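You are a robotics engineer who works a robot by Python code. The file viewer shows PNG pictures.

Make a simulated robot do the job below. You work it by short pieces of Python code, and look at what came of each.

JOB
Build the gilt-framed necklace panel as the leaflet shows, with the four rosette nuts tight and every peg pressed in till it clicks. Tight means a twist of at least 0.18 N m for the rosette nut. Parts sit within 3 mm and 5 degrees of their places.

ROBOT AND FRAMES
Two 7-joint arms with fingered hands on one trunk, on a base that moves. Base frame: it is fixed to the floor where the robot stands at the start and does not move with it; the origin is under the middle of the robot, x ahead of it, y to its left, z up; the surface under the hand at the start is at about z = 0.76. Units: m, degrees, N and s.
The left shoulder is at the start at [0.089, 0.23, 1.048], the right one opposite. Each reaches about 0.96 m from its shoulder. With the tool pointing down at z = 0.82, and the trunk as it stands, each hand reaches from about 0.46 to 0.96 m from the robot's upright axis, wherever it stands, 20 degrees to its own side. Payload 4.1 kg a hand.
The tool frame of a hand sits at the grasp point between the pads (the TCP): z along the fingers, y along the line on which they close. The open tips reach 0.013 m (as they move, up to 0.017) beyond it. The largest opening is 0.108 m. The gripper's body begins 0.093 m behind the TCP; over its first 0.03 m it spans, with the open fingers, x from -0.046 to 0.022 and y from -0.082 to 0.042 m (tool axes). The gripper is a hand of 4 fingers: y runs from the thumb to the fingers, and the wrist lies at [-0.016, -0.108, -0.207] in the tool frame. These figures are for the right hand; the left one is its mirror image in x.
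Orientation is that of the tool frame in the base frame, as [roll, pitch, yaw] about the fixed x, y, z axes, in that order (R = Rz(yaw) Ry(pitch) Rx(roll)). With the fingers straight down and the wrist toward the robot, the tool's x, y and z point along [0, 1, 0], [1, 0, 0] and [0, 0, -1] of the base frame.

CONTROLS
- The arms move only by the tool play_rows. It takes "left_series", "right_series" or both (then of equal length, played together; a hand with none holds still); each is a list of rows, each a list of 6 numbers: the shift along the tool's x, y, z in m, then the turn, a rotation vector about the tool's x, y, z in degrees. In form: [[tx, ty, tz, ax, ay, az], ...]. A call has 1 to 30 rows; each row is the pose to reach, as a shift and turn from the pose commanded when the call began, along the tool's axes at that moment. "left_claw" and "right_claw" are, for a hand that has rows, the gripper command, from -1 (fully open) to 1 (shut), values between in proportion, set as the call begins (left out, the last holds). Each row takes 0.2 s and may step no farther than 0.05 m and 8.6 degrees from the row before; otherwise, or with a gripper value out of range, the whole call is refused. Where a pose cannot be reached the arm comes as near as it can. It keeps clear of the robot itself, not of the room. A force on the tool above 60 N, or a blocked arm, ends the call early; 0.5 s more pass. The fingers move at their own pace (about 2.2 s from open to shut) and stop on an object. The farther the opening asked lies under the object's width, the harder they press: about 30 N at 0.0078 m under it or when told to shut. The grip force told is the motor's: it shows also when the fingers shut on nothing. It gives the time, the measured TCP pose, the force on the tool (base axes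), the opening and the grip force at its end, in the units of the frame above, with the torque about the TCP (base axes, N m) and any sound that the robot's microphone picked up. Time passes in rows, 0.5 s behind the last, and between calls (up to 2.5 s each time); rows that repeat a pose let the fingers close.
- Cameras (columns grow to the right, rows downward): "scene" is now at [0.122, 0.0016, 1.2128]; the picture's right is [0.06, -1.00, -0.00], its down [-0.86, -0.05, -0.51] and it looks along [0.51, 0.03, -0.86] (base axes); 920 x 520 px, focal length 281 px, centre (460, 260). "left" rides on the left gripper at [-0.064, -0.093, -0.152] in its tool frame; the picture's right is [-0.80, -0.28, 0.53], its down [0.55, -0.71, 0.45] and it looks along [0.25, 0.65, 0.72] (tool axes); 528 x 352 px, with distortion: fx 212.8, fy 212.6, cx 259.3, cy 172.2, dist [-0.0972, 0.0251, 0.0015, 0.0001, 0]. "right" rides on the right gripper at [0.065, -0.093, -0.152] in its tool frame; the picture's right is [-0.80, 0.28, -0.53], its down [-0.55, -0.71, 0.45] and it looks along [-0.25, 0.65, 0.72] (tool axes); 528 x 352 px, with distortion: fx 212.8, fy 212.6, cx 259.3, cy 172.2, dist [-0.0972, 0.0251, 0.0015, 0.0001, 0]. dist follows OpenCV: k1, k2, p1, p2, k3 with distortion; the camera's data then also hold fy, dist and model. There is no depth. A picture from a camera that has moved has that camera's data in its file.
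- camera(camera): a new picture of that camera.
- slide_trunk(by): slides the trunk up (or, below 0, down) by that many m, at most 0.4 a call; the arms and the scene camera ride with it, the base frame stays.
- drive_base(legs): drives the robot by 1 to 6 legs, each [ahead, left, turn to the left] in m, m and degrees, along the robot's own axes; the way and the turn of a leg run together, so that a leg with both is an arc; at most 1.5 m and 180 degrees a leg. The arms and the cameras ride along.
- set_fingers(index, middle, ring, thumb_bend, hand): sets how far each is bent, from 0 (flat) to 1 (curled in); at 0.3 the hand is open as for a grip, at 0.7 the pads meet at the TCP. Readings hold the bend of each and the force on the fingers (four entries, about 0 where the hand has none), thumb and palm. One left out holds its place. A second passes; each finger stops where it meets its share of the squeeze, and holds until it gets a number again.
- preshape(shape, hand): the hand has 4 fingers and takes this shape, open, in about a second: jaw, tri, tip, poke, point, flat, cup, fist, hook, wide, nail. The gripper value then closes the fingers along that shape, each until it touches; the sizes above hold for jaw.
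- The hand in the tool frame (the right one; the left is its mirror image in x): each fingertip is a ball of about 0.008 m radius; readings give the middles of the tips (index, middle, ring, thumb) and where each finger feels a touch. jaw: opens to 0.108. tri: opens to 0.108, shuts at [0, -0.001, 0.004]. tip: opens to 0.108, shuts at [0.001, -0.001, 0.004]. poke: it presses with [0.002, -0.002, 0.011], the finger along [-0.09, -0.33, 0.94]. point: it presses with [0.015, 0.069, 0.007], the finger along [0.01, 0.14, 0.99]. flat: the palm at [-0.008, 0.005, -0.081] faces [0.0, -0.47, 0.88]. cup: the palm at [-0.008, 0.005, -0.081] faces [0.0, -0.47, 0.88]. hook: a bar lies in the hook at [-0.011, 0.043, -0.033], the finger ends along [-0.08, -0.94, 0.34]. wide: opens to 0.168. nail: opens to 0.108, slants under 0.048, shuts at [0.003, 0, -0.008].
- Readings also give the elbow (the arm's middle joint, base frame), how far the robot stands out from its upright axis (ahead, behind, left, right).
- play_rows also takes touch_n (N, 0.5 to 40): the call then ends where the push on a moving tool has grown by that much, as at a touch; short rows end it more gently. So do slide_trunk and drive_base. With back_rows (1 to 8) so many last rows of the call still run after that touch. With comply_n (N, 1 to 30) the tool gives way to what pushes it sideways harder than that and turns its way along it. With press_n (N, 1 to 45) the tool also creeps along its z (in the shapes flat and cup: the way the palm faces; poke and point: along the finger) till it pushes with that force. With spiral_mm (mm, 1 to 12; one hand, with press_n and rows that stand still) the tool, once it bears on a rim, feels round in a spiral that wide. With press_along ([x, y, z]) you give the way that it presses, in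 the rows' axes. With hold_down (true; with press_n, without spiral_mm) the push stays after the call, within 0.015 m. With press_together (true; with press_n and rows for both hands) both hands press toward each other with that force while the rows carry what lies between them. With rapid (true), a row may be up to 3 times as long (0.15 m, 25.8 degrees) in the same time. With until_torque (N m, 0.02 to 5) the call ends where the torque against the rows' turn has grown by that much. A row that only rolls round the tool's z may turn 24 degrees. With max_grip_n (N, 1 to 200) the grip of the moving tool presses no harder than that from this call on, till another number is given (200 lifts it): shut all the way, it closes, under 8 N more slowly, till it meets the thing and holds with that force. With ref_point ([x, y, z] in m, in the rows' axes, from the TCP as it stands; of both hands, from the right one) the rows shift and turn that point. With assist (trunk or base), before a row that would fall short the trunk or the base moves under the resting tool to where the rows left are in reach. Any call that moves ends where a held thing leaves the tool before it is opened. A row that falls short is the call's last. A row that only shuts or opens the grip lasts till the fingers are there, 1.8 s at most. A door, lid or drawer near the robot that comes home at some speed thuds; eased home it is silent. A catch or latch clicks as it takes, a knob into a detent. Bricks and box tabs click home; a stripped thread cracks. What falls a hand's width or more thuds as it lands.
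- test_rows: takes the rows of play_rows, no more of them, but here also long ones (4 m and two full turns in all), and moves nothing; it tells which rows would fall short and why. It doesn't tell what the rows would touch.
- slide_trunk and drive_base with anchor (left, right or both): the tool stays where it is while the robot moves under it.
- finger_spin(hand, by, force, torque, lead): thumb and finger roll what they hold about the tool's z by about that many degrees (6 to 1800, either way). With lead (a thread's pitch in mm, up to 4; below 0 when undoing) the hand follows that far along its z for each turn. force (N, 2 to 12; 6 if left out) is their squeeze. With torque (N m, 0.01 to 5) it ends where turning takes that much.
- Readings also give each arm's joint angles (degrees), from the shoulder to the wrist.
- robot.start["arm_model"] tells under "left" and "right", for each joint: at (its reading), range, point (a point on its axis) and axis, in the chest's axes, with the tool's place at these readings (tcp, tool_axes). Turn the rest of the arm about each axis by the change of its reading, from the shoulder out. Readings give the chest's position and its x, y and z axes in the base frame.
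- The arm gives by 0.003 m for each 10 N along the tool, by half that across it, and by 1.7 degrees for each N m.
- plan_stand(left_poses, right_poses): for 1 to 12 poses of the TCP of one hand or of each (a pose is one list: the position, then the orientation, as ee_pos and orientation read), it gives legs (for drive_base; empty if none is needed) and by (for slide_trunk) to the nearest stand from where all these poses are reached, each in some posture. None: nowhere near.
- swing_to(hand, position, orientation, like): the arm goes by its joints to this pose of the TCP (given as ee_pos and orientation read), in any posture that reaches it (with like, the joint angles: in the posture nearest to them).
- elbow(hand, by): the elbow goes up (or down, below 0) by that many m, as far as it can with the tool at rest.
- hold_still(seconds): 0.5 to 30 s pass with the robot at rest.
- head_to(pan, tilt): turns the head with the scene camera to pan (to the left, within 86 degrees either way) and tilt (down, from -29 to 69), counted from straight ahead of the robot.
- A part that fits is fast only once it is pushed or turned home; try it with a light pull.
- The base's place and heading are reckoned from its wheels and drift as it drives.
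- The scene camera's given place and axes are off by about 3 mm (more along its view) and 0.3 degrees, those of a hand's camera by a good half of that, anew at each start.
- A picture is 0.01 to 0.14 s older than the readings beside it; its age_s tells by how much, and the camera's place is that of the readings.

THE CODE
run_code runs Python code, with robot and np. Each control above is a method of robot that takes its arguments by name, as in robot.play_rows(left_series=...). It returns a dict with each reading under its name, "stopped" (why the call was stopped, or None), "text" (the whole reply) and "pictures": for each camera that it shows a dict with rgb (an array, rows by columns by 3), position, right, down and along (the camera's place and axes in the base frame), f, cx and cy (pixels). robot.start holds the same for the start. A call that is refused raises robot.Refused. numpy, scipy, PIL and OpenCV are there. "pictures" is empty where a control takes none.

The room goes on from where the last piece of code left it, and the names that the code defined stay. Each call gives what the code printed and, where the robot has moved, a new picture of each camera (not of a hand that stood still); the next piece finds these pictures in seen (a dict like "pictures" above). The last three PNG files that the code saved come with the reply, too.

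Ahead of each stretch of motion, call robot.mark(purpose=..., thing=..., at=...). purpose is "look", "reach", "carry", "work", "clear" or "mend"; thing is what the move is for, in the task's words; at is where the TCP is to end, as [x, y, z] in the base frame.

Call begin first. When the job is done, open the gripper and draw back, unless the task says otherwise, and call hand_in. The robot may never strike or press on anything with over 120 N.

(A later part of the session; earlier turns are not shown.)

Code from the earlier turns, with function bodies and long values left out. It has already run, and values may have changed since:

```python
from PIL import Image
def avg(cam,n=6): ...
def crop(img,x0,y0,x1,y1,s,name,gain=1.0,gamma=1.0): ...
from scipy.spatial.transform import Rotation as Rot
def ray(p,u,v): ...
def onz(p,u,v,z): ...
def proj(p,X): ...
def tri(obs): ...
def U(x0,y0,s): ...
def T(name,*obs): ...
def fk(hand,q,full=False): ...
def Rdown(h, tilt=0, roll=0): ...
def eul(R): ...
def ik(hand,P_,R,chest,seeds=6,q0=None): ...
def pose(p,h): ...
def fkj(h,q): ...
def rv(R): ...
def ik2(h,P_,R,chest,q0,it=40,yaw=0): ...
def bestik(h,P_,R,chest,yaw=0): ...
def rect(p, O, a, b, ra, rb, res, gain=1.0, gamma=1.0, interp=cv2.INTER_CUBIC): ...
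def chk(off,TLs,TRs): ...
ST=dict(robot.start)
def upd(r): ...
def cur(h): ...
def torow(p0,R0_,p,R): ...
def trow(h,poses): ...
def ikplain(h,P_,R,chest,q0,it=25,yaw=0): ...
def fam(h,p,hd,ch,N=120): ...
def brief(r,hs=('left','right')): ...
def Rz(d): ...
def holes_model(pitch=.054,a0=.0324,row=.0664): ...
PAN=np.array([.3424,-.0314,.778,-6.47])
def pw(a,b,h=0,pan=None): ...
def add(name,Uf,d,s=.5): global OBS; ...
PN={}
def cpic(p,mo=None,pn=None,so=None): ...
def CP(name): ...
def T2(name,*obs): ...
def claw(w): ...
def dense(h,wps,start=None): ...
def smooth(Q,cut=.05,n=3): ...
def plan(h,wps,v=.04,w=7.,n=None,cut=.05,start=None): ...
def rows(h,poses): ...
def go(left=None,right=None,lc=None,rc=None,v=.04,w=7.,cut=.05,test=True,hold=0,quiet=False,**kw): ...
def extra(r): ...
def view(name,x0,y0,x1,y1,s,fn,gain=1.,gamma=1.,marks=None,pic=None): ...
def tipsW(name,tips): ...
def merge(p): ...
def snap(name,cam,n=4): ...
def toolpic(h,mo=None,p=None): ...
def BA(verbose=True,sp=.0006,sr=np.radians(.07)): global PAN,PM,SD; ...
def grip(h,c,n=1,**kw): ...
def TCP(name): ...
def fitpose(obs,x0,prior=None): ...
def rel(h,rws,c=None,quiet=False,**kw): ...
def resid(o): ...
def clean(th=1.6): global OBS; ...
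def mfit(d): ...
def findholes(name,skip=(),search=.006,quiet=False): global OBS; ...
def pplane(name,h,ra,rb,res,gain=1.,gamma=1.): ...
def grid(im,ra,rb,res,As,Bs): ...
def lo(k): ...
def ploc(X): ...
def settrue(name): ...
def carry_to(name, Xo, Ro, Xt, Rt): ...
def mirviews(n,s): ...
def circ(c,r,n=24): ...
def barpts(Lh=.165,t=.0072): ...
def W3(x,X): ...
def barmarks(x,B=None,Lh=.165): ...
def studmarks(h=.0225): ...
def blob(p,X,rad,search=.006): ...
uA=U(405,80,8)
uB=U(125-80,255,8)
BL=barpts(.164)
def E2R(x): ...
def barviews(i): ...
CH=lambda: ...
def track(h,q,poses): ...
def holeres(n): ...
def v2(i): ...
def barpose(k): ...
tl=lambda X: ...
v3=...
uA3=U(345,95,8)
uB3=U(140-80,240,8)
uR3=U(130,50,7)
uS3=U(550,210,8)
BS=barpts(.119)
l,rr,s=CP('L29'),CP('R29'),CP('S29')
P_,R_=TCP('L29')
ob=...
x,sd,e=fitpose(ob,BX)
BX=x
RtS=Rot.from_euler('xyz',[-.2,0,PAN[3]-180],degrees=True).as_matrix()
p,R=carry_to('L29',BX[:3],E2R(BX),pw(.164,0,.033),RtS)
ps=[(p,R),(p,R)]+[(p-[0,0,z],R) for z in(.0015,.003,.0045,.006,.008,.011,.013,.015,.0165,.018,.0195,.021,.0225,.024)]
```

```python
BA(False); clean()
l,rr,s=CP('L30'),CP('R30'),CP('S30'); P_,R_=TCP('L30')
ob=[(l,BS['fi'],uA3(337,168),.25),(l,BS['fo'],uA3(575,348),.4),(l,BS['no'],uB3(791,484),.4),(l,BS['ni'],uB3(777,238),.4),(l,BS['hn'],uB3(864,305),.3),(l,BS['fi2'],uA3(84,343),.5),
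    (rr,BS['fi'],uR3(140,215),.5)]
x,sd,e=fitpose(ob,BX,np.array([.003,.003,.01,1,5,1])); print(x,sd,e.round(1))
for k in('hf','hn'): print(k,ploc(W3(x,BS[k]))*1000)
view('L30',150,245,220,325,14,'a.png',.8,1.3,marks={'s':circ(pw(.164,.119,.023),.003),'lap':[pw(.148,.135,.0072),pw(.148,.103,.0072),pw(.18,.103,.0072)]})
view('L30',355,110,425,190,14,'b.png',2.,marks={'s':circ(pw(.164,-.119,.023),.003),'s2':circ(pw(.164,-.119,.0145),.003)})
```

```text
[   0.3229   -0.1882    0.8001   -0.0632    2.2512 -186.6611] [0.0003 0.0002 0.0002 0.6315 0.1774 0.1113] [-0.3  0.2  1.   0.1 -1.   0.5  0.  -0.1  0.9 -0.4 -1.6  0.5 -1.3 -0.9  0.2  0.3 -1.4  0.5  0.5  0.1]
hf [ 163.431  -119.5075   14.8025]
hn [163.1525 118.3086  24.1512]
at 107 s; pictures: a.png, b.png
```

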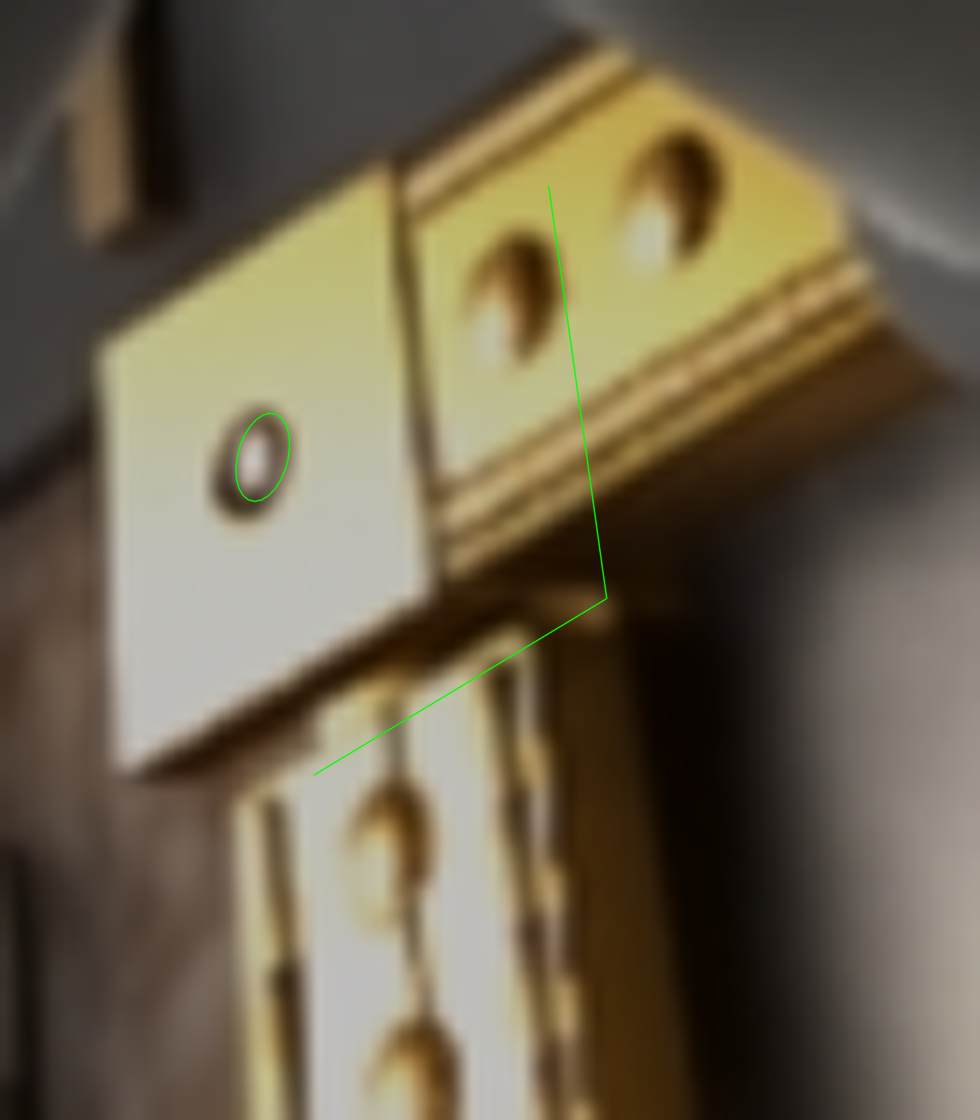

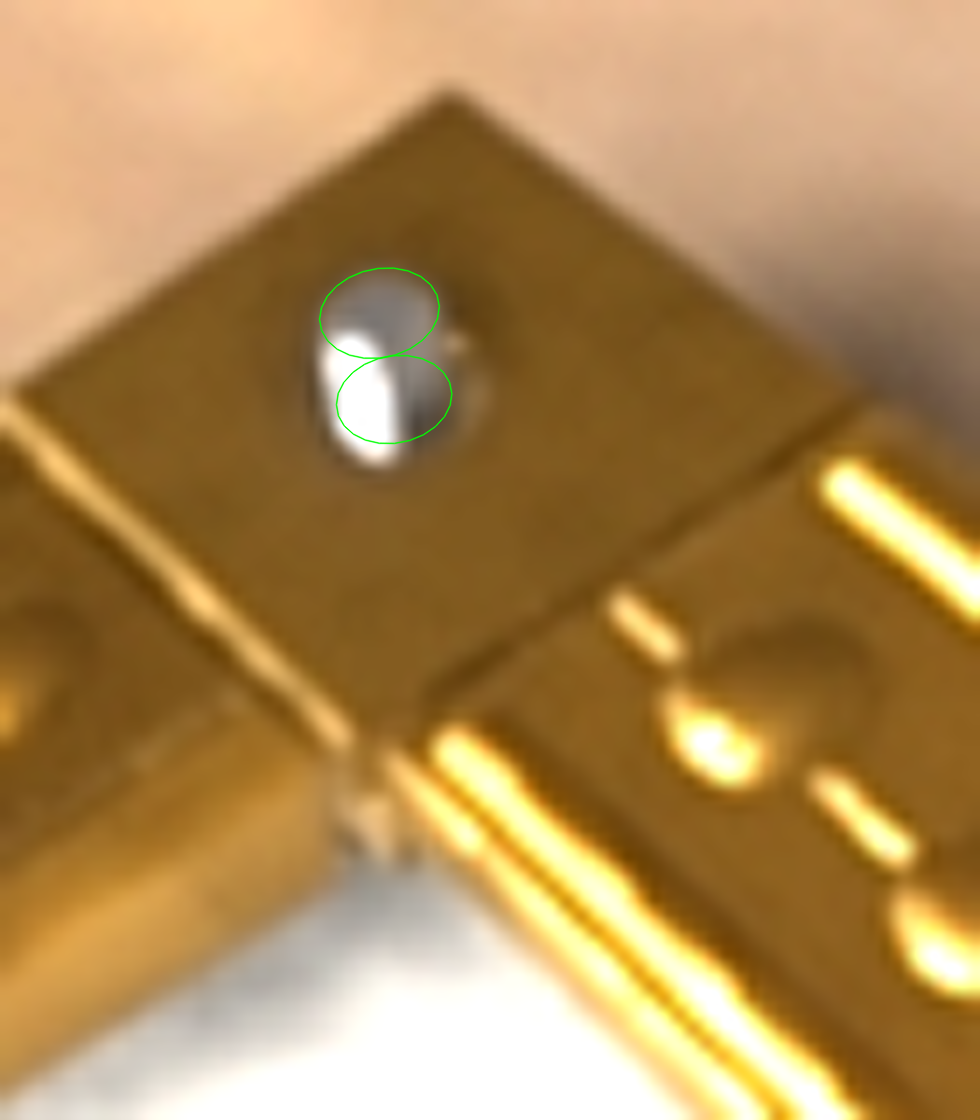

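```python
r=rel('left',[[0,.0002,0,0,0,.25],[0,.0004,0,0,0,.5],[0,.0004,.0005,0,0,.5]]+[[0,.0004,z,0,0,.5] for z in(.0015,.003,.0045,.006,.0075)],ref_point=[-.118,.005,0],touch_n=6)
snap('L31','left'); snap('S31','scene'); [findholes(n) for n in('L31','S31')]
a=view('L31',345,95,425,180,8,None,1.5); b=view('L31',140,240,220,325,8,None,.8,1.3)
Image.fromarray(np.hstack([a,b])).save('a.png')
```

```text
t=109.2 stopped=stopped in row 7 (left hand): the force on the tool changed by as much as was asked; the commanded pose now lies on the row's line, as far along as the tool got
 left: p=[0.3218, -0.1889, 0.8003] o=[-179.3, -0.1, -9.8] F=[-0.9, 0.5, 1.5] T=[-0.05, -0.01, 0.09] w=0.0247 g=26.2 q=[70.1, 10.0, -81.5, 103.5, 62.7, -52.3, 8.2]
  >> left joints allow a turn about the tool's z of: [100.0, -100.0]
  >> stopped in row 7 (left hand): the force on the tool changed by as much as was asked; the commanded pose now lies on the row's line, as far along as the tool got
  tips [[-0.0082, 0.0205, 0.0038], [0.01, 0.0202, 0.0042], [0.0281, 0.0191, 0.0004], [0.0009, -0.0225, 0.0028]] [13.7, 7.4, 3.7, 0.0, 24.6, 0.0]
L31 ['n3', 'h4', 'n4', 'm3']
S31 ['h1', 'n1', 'h2', 'n2', 'n3', 'n4', 'm1', 'm2', 'm3']
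at 109 s; pictures: scene, a.png
```

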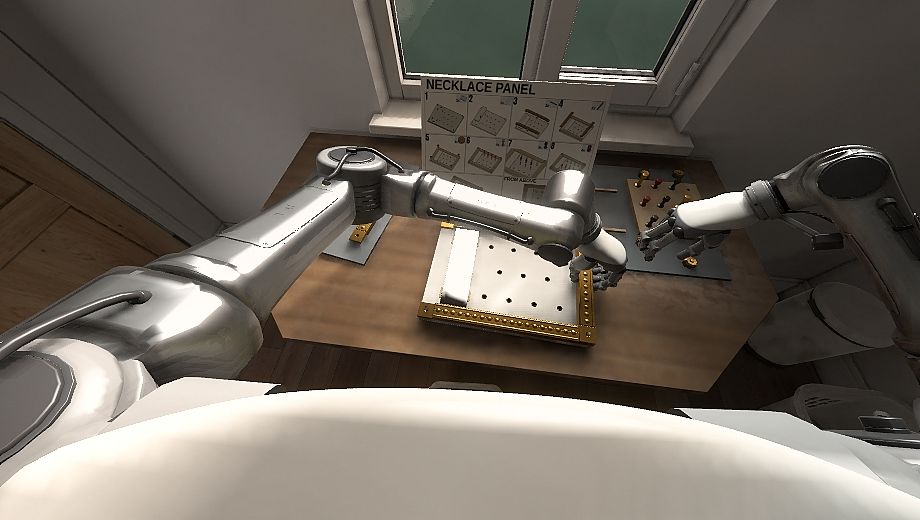

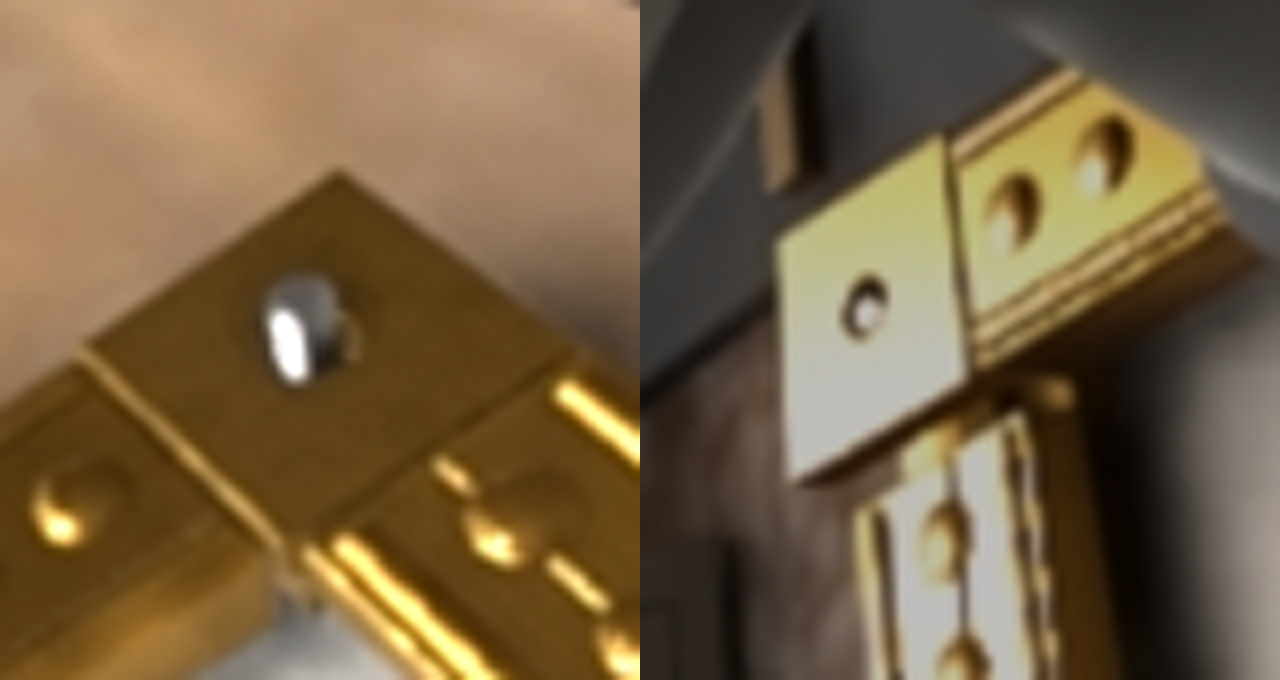

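```python
BA(False); clean()
l=CP('L31'); P_,R_=TCP('L31')
ob=[(l,BS['fi'],uA3(338,167),.25),(l,BS['fo'],uA3(578,348),.4),(l,BS['no'],uB3(792,486),.4),(l,BS['ni'],uB3(777,241),.4),(l,BS['hn'],uB3(864,308),.3),(l,BS['fi2'],uA3(84,343),.5)]
x,sd,e=fitpose(ob,x,np.array([.003,.003,.01,.5,5,1])); print(x,sd,e.round(1))
for k in('hf','hn'): print(k,ploc(W3(x,BS[k]))*1000)
sh=W3(x,[(-.135,-.016,0),(-.135,-.016,-.0074),(-.103,-.016,-.0074),(-.103,-.016,-.0148),(-.08,-.016,-.0148)])
lb=[pw(.12,.103,.0148),pw(.148,.103,.0148),pw(.148,.103,.0072),pw(.148,.103,0),pw(.18,.103,0)]
A=view('L31',155,265,215,315,11,None,1.3,.55); B=view('L31',155,265,215,315,11,None,1.3,.55,marks={'a':sh,'b':lb})
C=view('L29',155,265,215,315,11,None,1.3,.55); D=view('L28',155,265,215,315,11,None,1.3,.55)
Image.fromarray(np.vstack([np.hstack([A,B]),np.hstack([C,D])])).save('a.png')
snap('R31','right'); view('R31',135,60,205,125,16,'b.png',1.3,.7)
```

```text
[   0.3226   -0.1889    0.8       0.1711    2.5889 -186.8461] [0.0006 0.0002 0.0004 0.4296 0.3765 0.2312] [-0.1  0.2  0.6 -0.3 -1.1  0.9 -0.1 -0.2  1.1 -0.6 -0.9  0.2 -0.1 -0.2 -0.   0.5  0.1 -0.2]
hf [ 163.8152 -119.6859   13.9907]
hn [164.3007 118.0707  24.741 ]
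at 109 s; pictures: a.png, b.png
```

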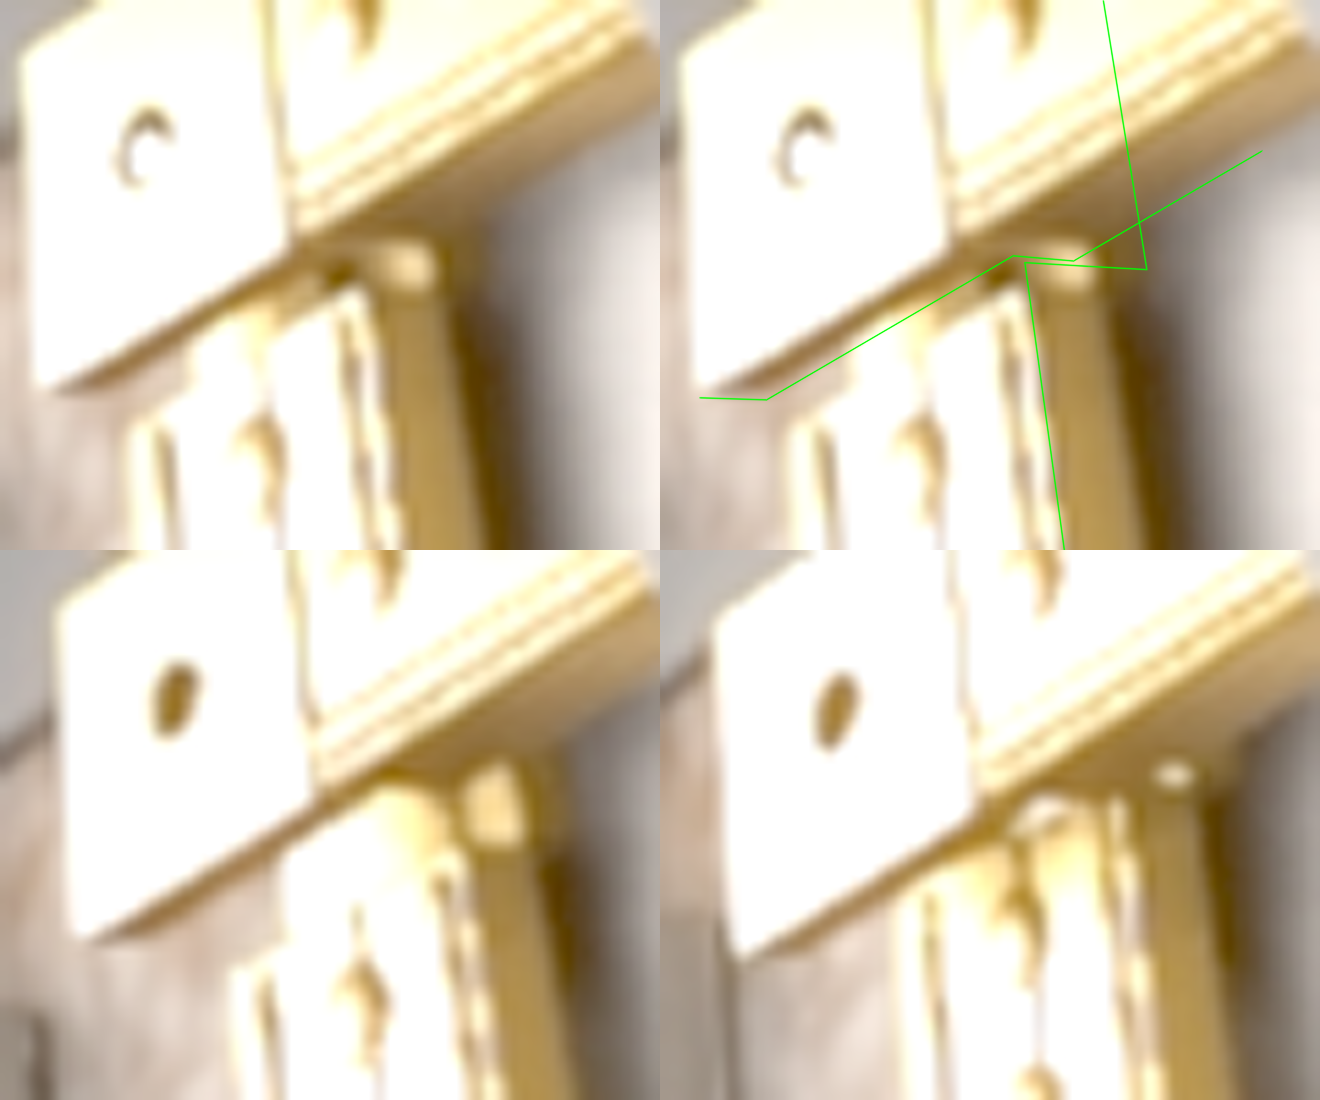

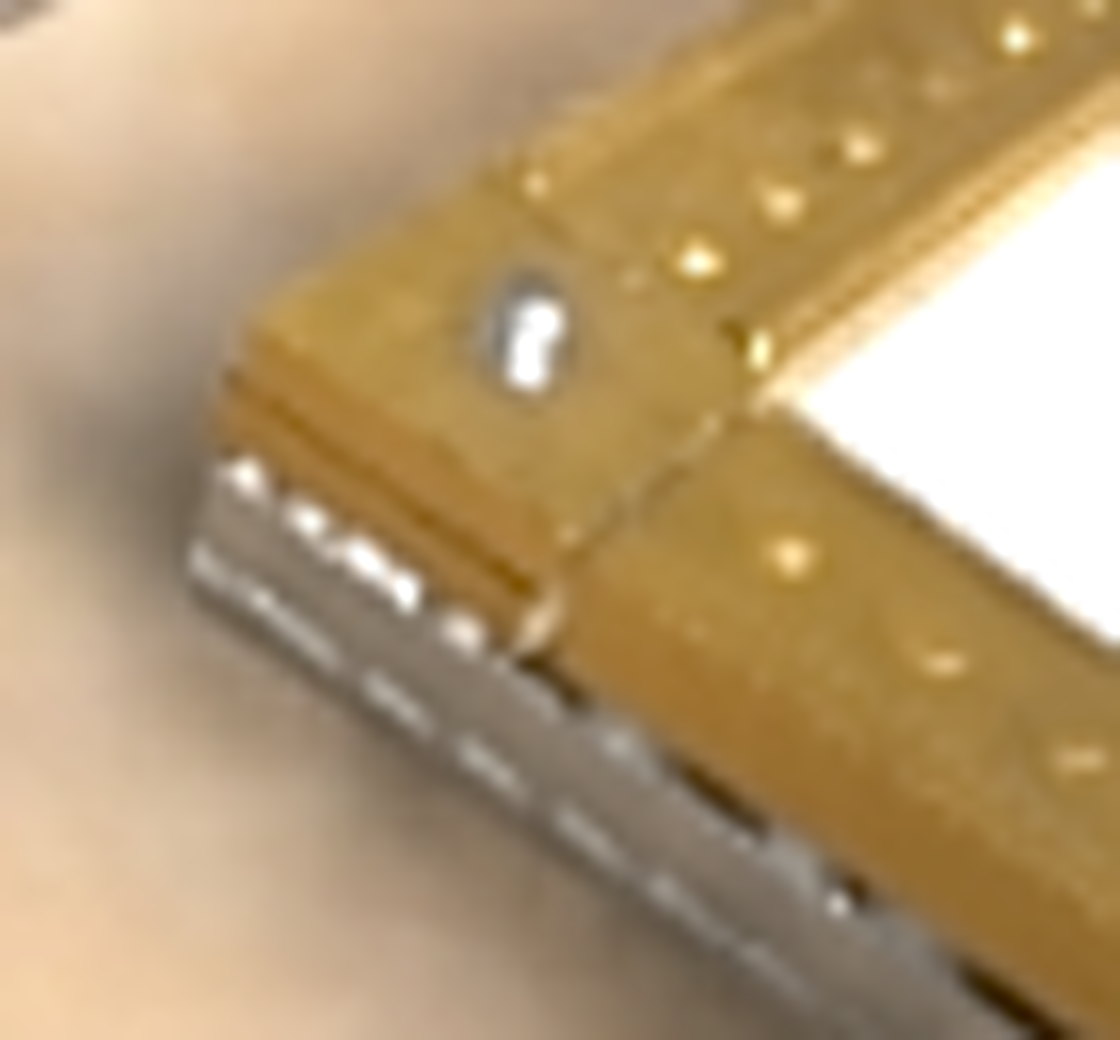

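```python
r=rel('left',[[0]*6]*2,c=claw(.046))
snap('L32','left'); findholes('L32')
a=view('L32',345,95,425,180,8,None,1.5); b=view('L32',140,240,220,325,8,None,.8,1.3)
Image.fromarray(np.hstack([a,b])).save('a.png')
```

```text
t=110.9 stopped=None
 left: p=[0.3216, -0.1889, 0.8] o=[-179.0, 0.1, -10.0] F=[-0.1, 0.2, 0.8] T=[0.02, -0.04, 0.03] w=0.0467 g=0.1 q=[70.1, 9.9, -81.5, 103.4, 63.0, -52.3, 8.0]
  >> left joints allow a turn about the tool's z of: [110.0, -100.0]
  tips [[-0.0099, 0.0299, 0.0041], [0.0099, 0.0315, 0.0042], [0.0282, 0.0315, 0.0001], [0.0027, -0.031, 0.0034]] [0.0, 0.0, 0.1, 0.0, 0.0, 0.0]
L32 ['n3', 'h4', 'n4', 'm3']
at 111 s; pictures: scene, left, a.png
```

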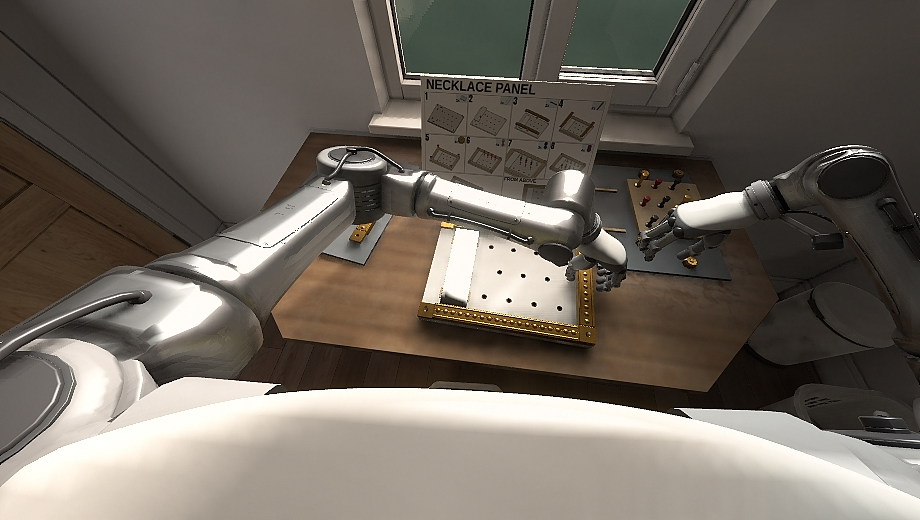

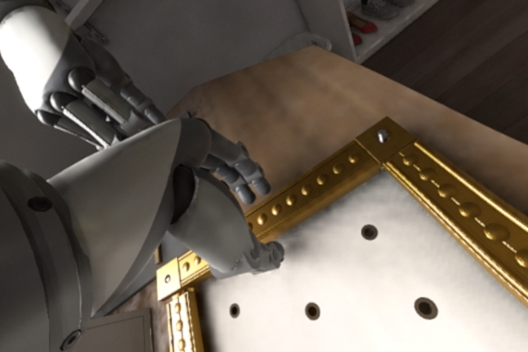

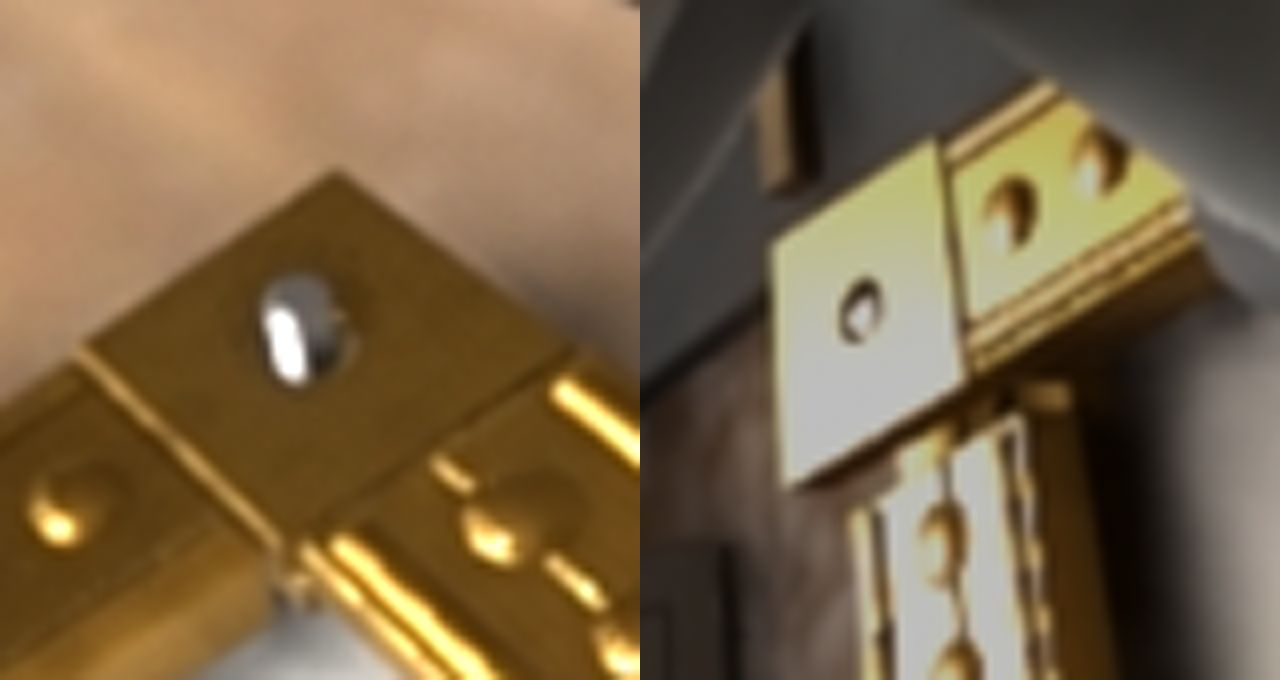

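```python
BA(False); clean()
l=CP('L25'); ob=[(l,BL['fi'],uA(262,113),.25),(l,BL['fo'],uA(552,272),.25),(l,BL['fo2'],uA(233,475),.35),(l,BL['no'],uB(739,477),.4),(l,BL['ni'],uB(750,252),.5)]
x9,sd,e=fitpose(ob,np.r_[pw(0,.119,.0072),0,0,PAN[3]-90],np.array([.01,.01,.0003,.2,.1,2])); print([ploc(W3(x9,BL[k]))*1000 for k in('hf','hn')])
P_,R_=settrue('L32'); Rg=Rdown(PAN[3]-90); th=np.array(ST['left_fingertips'][3])
def thumb_at(b): return pw(.131,b,.0115)-Rg@th
robot.mark(purpose='mend',thing='far long bar (nudge outward so the short bar seats)',at=thumb_at(.095).tolist())
r=go(left=[(thumb_at(.088),Rg)],v=.025)
if r:
    snap('L33','left'); findholes('L33'); BA(False); P_,R_=settrue('L33'); print(ploc(P_+R_@np.array(r['left_fingertips'][3]))*1000)
    r=rel('left',rows('left',[(thumb_at(b),Rg) for b in np.arange(.090,.0975,.0006)]),touch_n=2)
    snap('L34','left'); findholes('L34'); snap('S34','scene'); findholes('S34'); holeres('S34')
    view('L34',150,150,400,352,5,'a.png'); view('L33',150,150,400,352,5,'b.png')
```

```text
[array([162.7794, 119.086 ,   7.245 ]), array([-165.2205,  119.0534,    7.393 ])]
t=112.6 stopped=None
 left: p=[0.4077, -0.1986, 0.7959] o=[179.8, 0.0, -7.0] F=[-0.1, 0.2, 1.2] T=[0.02, 0.0, 0.0] w=0.0471 g=0.0 q=[72.1, 8.7, -78.2, 89.0, 73.4, -49.1, -4.8]
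  >> left joints allow a turn about the tool's z of: [70.0, -110.0]
L33 ['h4', 'n4', 'm3']
[131.6007  88.6788  11.3207]
t=115.6 stopped=None
 left: p=[0.4163, -0.1975, 0.7963] o=[179.9, 0.1, -6.9] F=[-1.2, 0.5, -0.8] T=[0.01, -0.02, 0.08] w=0.0474 g=0.0 q=[72.4, 8.5, -77.7, 87.5, 74.6, -49.1, -6.3]
  >> left joints allow a turn about the tool's z of: [60.0, -110.0]
  tips [[-0.0094, 0.0315, 0.0038], [0.0099, 0.0315, 0.0042], [0.0282, 0.0315, 0.0001], [0.0027, -0.031, 0.0034]] [0.0, 0.0, 0.1, 0.0, 1.1, 0.0]
L34 ['h3', 'h4', 'n4', 'm3']
S34 ['h1', 'n1', 'h2', 'n2', 'h3', 'n3', 'h4', 'n4', 'm1', 'm2', 'm3']
S34 11 [-0.04  0.03]
at 116 s; pictures: scene, left, a.png, b.png
```

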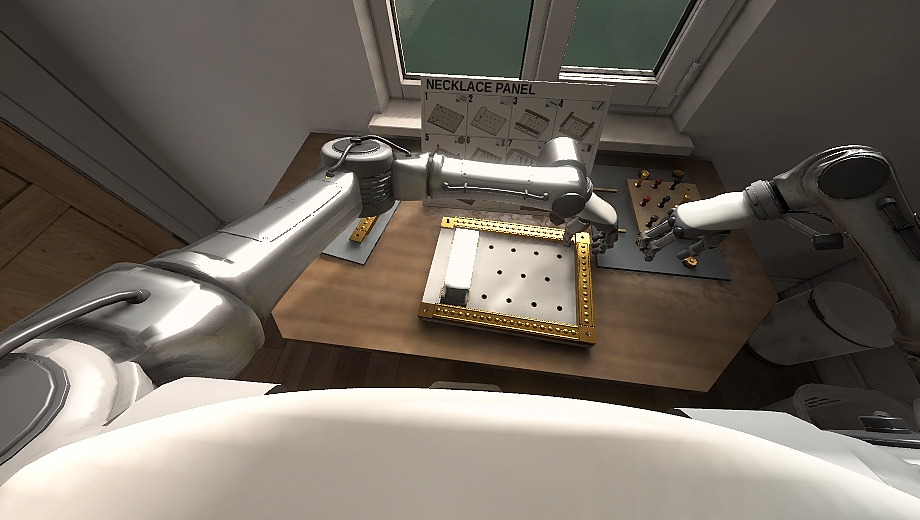

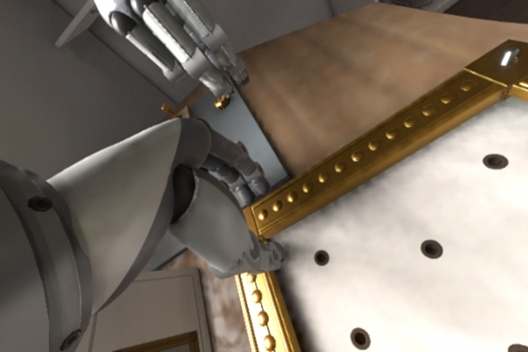

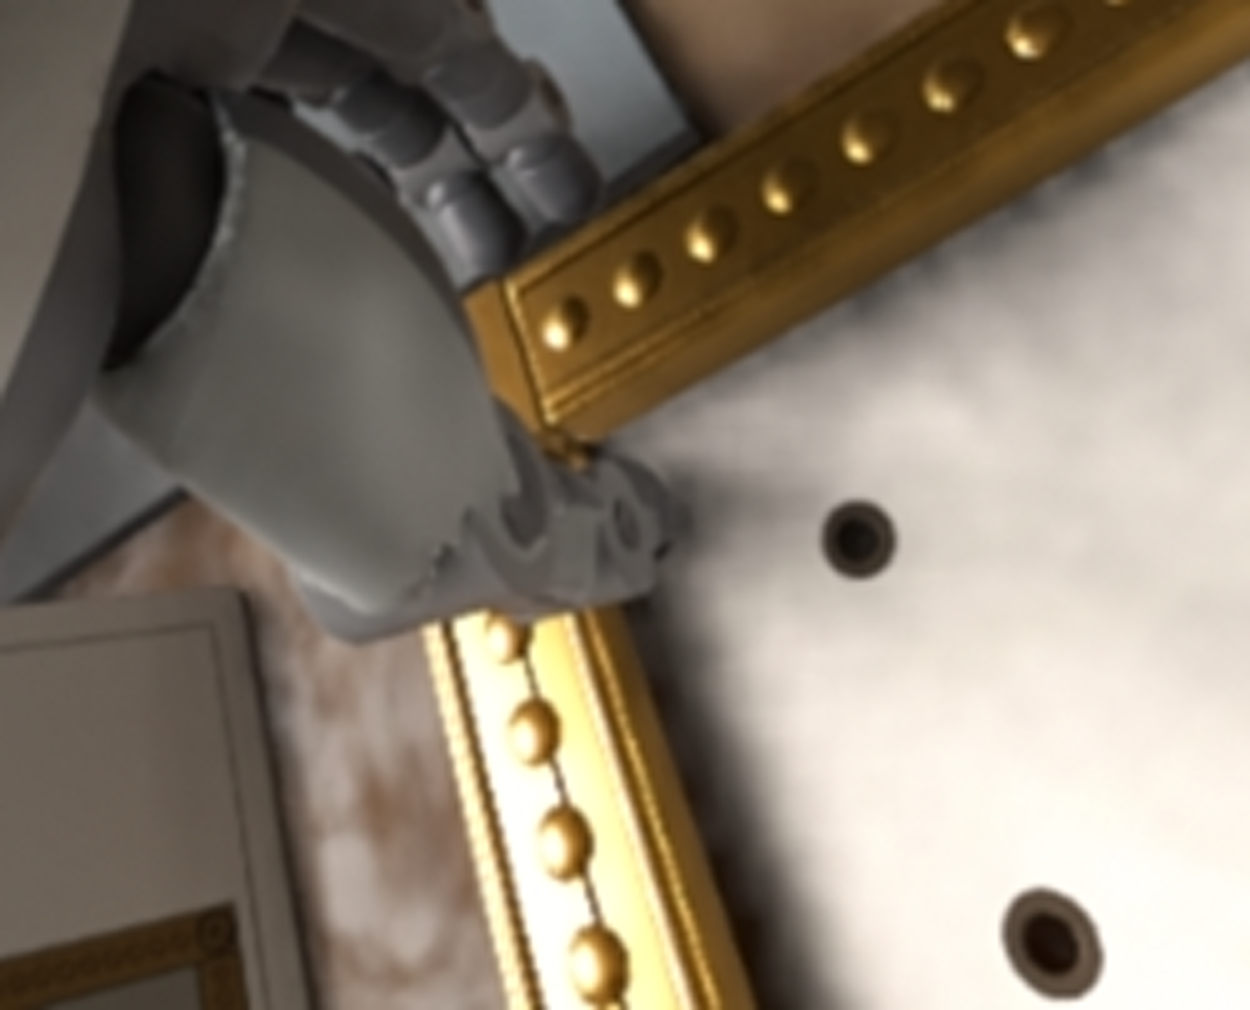

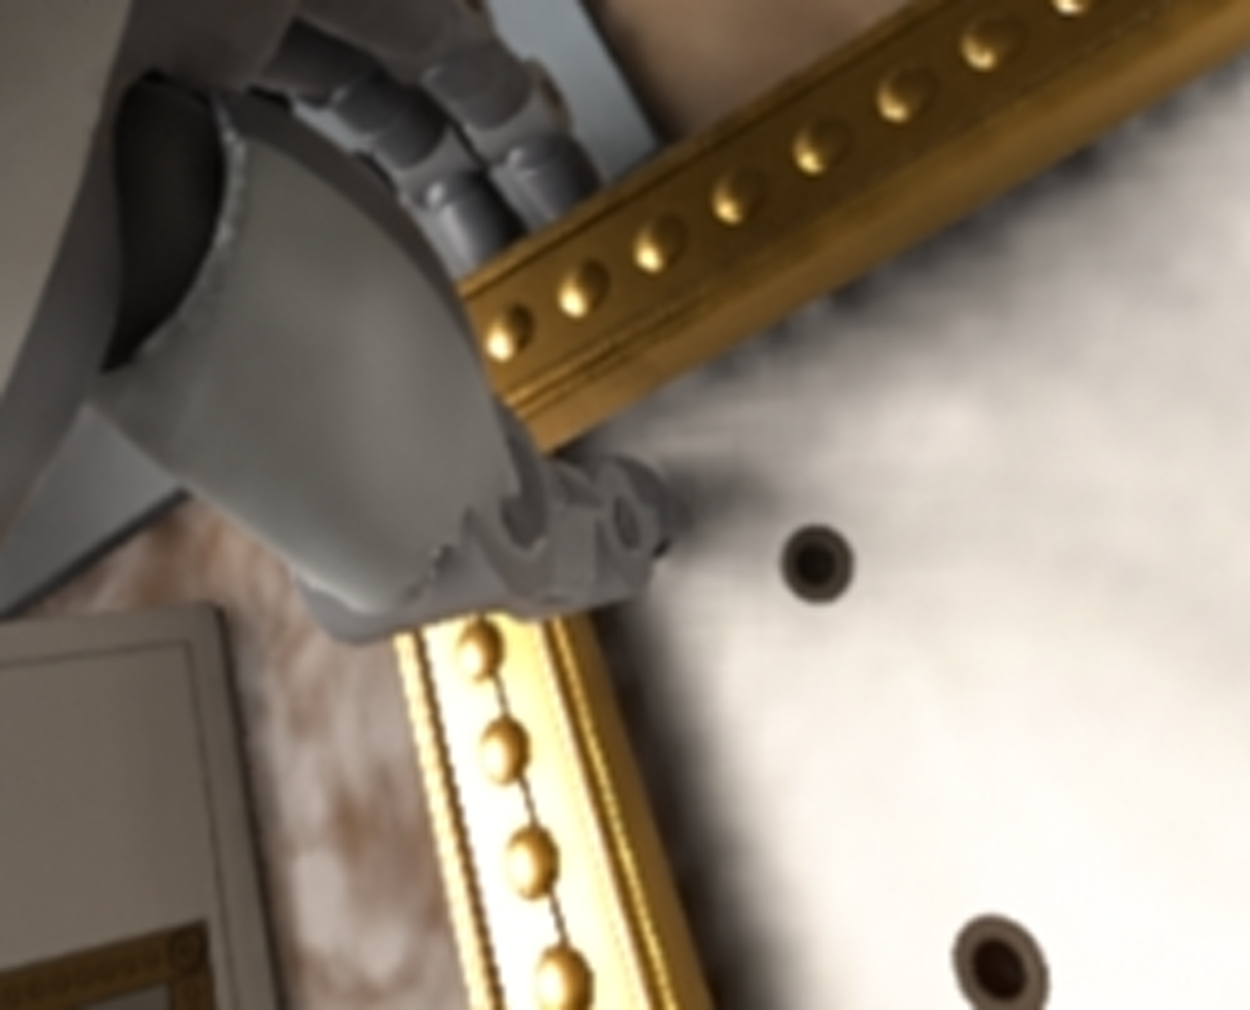

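```python
robot.mark(purpose='clear',thing='short frame bar (right side)',at=pw(-.15,0,.06).tolist())
p0=cur('left')[0]
r=go(left=[(p0+[-.006,0,.04],Rg),(pw(0,.03,.065),Rg),(pw(-.15,0,.06),Rg)],v=.045,cut=.03)
snap('L35','left'); snap('S35','scene'); snap('R35','right'); [findholes(n) for n in('L35','S35','R35')]
view('L35',330,100,470,240,8,'a.png',1.3); view('L35',150,250,270,352,8,'b.png',.9,1.2); view('S35',540,215,620,360,8,'c.png')
```

```text
t=117.9 stopped=None
 left: p=[0.3601, 0.1226, 0.8419] o=[180.0, -0.2, -6.7] F=[-0.6, 0.3, 0.5] T=[-0.03, -0.01, 0.0] w=0.0476 g=0.3 q=[61.9, 57.4, -74.5, 132.9, 79.3, -48.0, -11.9]
  >> left joints allow a turn about the tool's z of: [200.0, -100.0]
L35 ['n1', 'n2', 'n3', 'n4', 'm1', 'm2', 'm3']
S35 ['h1', 'n1', 'h2', 'n2', 'h3', 'n3', 'h4', 'n4', 'm1', 'm2', 'm3']
R35 ['h1', 'h2', 'h3', 'n3', 'n4', 'm1', 'm2', 'm3']
at 118 s; pictures: scene, left, a.png, b.png, c.png
```

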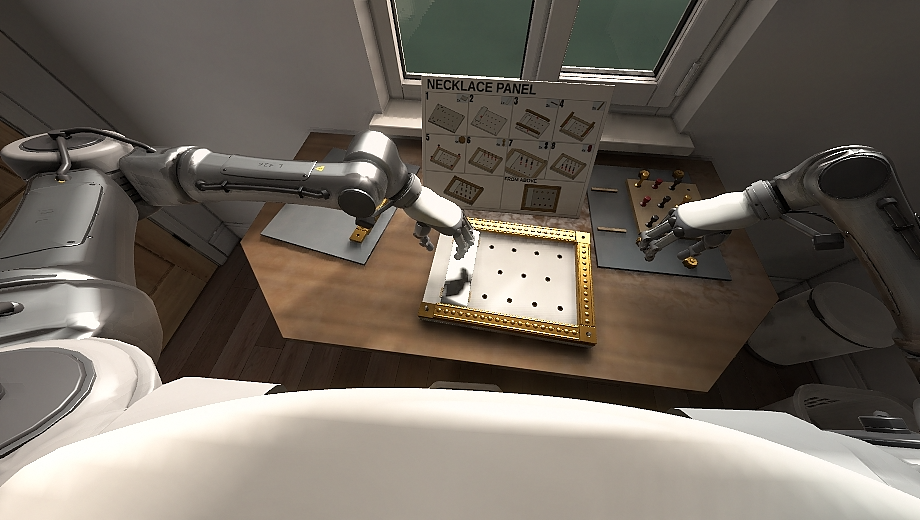

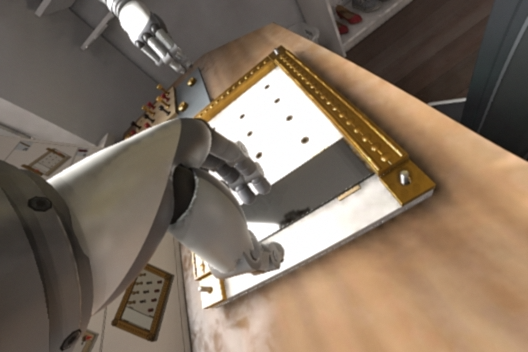

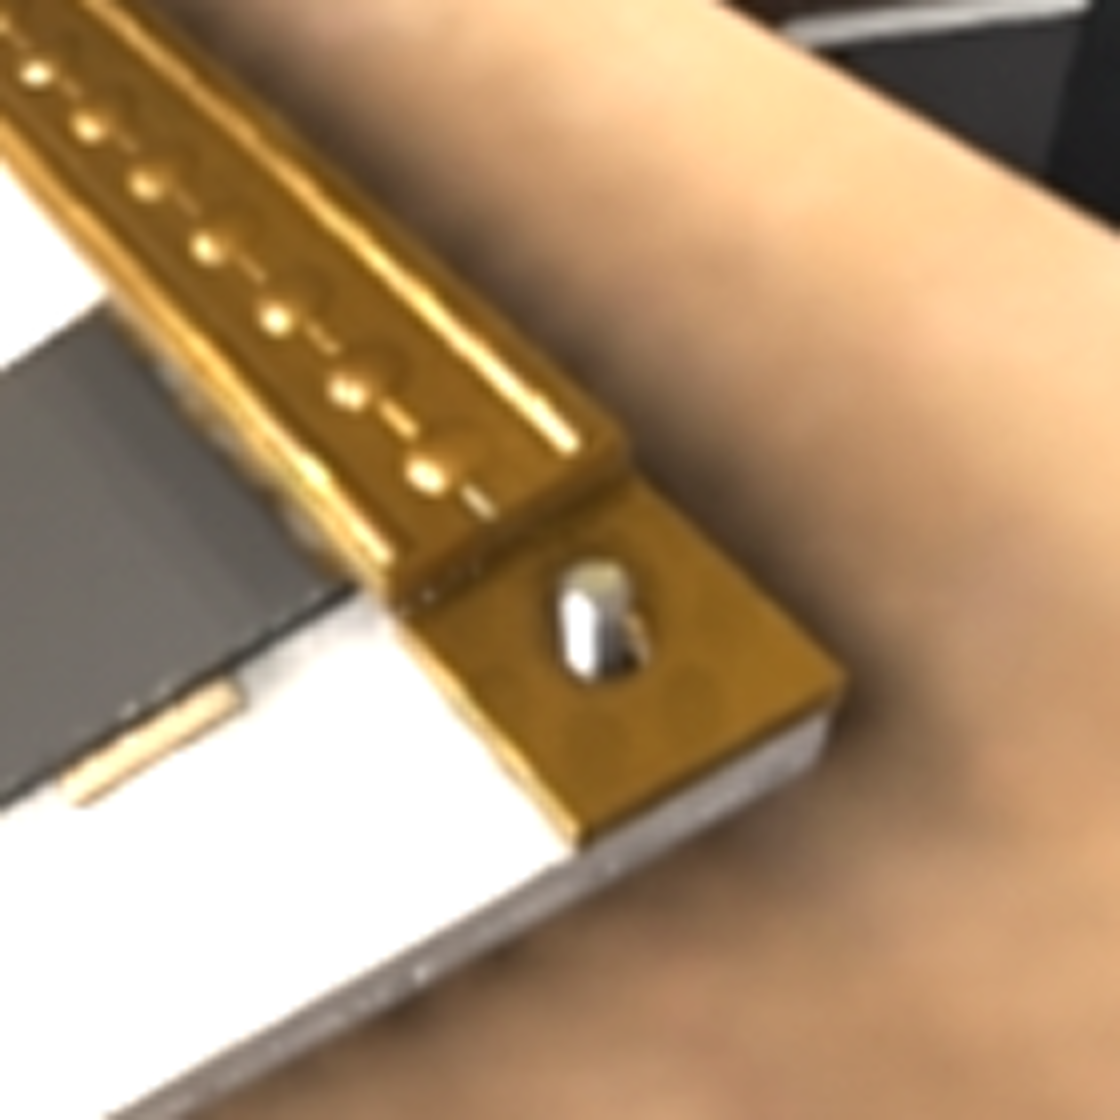

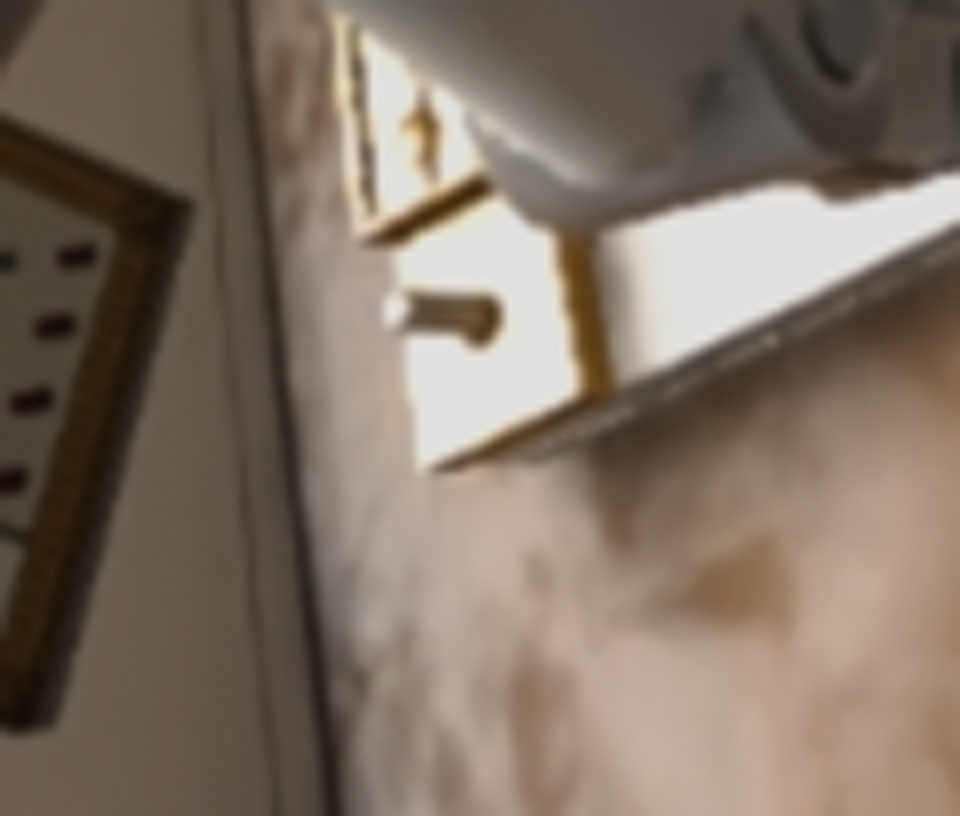

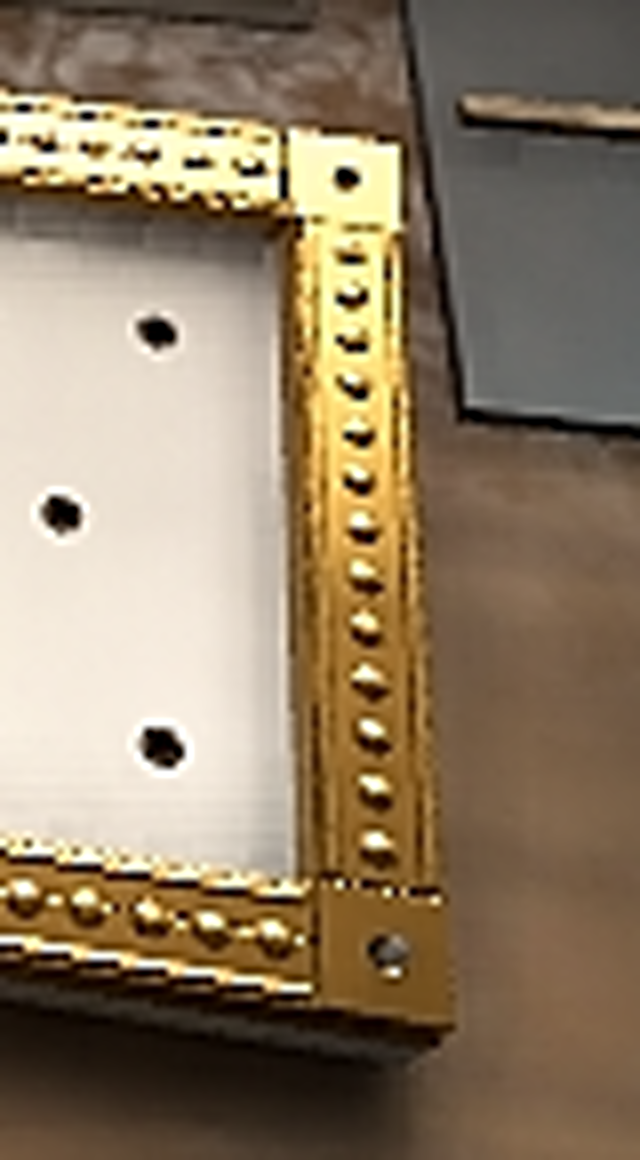

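```python
add('L35',U(330,100,8),dict(sNL=(597,582)),.4); add('L35',U(150,250,8),dict(sFL=(396,311)),.5)
BA(False); clean()
l=CP('L35')
for nm,uu,d in[('near',U(330,100,8),dict(outer=(848,677),inner=(585,833),stepo=(638,478),stepi=(402,615))),('far',U(150,250,8),dict(outer=(424,470),inner=(583,397),stepo=(390,250)))]:
    for k,v in d.items(): print(nm,k,(ploc(onz(l,*uu(*v),PAN[2]+.0072))*1000).round(1))
def lapm(a,b,h): return [pw(a+i*.016,b+j*.016,h) for i,j in((-1,-1),(1,-1),(1,1),(-1,1),(-1,-1))]
A=view('S35',570,222,605,257,16,None,.8,marks={'a':lapm(.164,.119,.0148)}); B=view('S35',570,222,605,257,16,None,.8,marks={'a':lapm(.164,.119,.0226)})
Image.fromarray(np.hstack([A,B])).save('a.png')
view('R35',130,60,330,200,7,'b.png',1.2,marks={'a':[pw(.18,-.135,.0148),pw(.18,.135,.0148),pw(.148,.135,.0148),pw(.148,-.135,.0148)],'b':[pw(.18,-.135,0),pw(.18,.135,0)]})
```

```text
near outer [-180.7 -135.7    7.2]
near inner [-181.1 -104.8    7.2]
near stepo [-149.5 -135.6    7.2]
near stepi [-148.6 -105.2    7.2]
far outer [-180.8  133.4    7.2]
far inner [-181.3  102.4    7.2]
far stepo [-148.5  135.     7.2]
at 118 s; pictures: a.png, b.png
```

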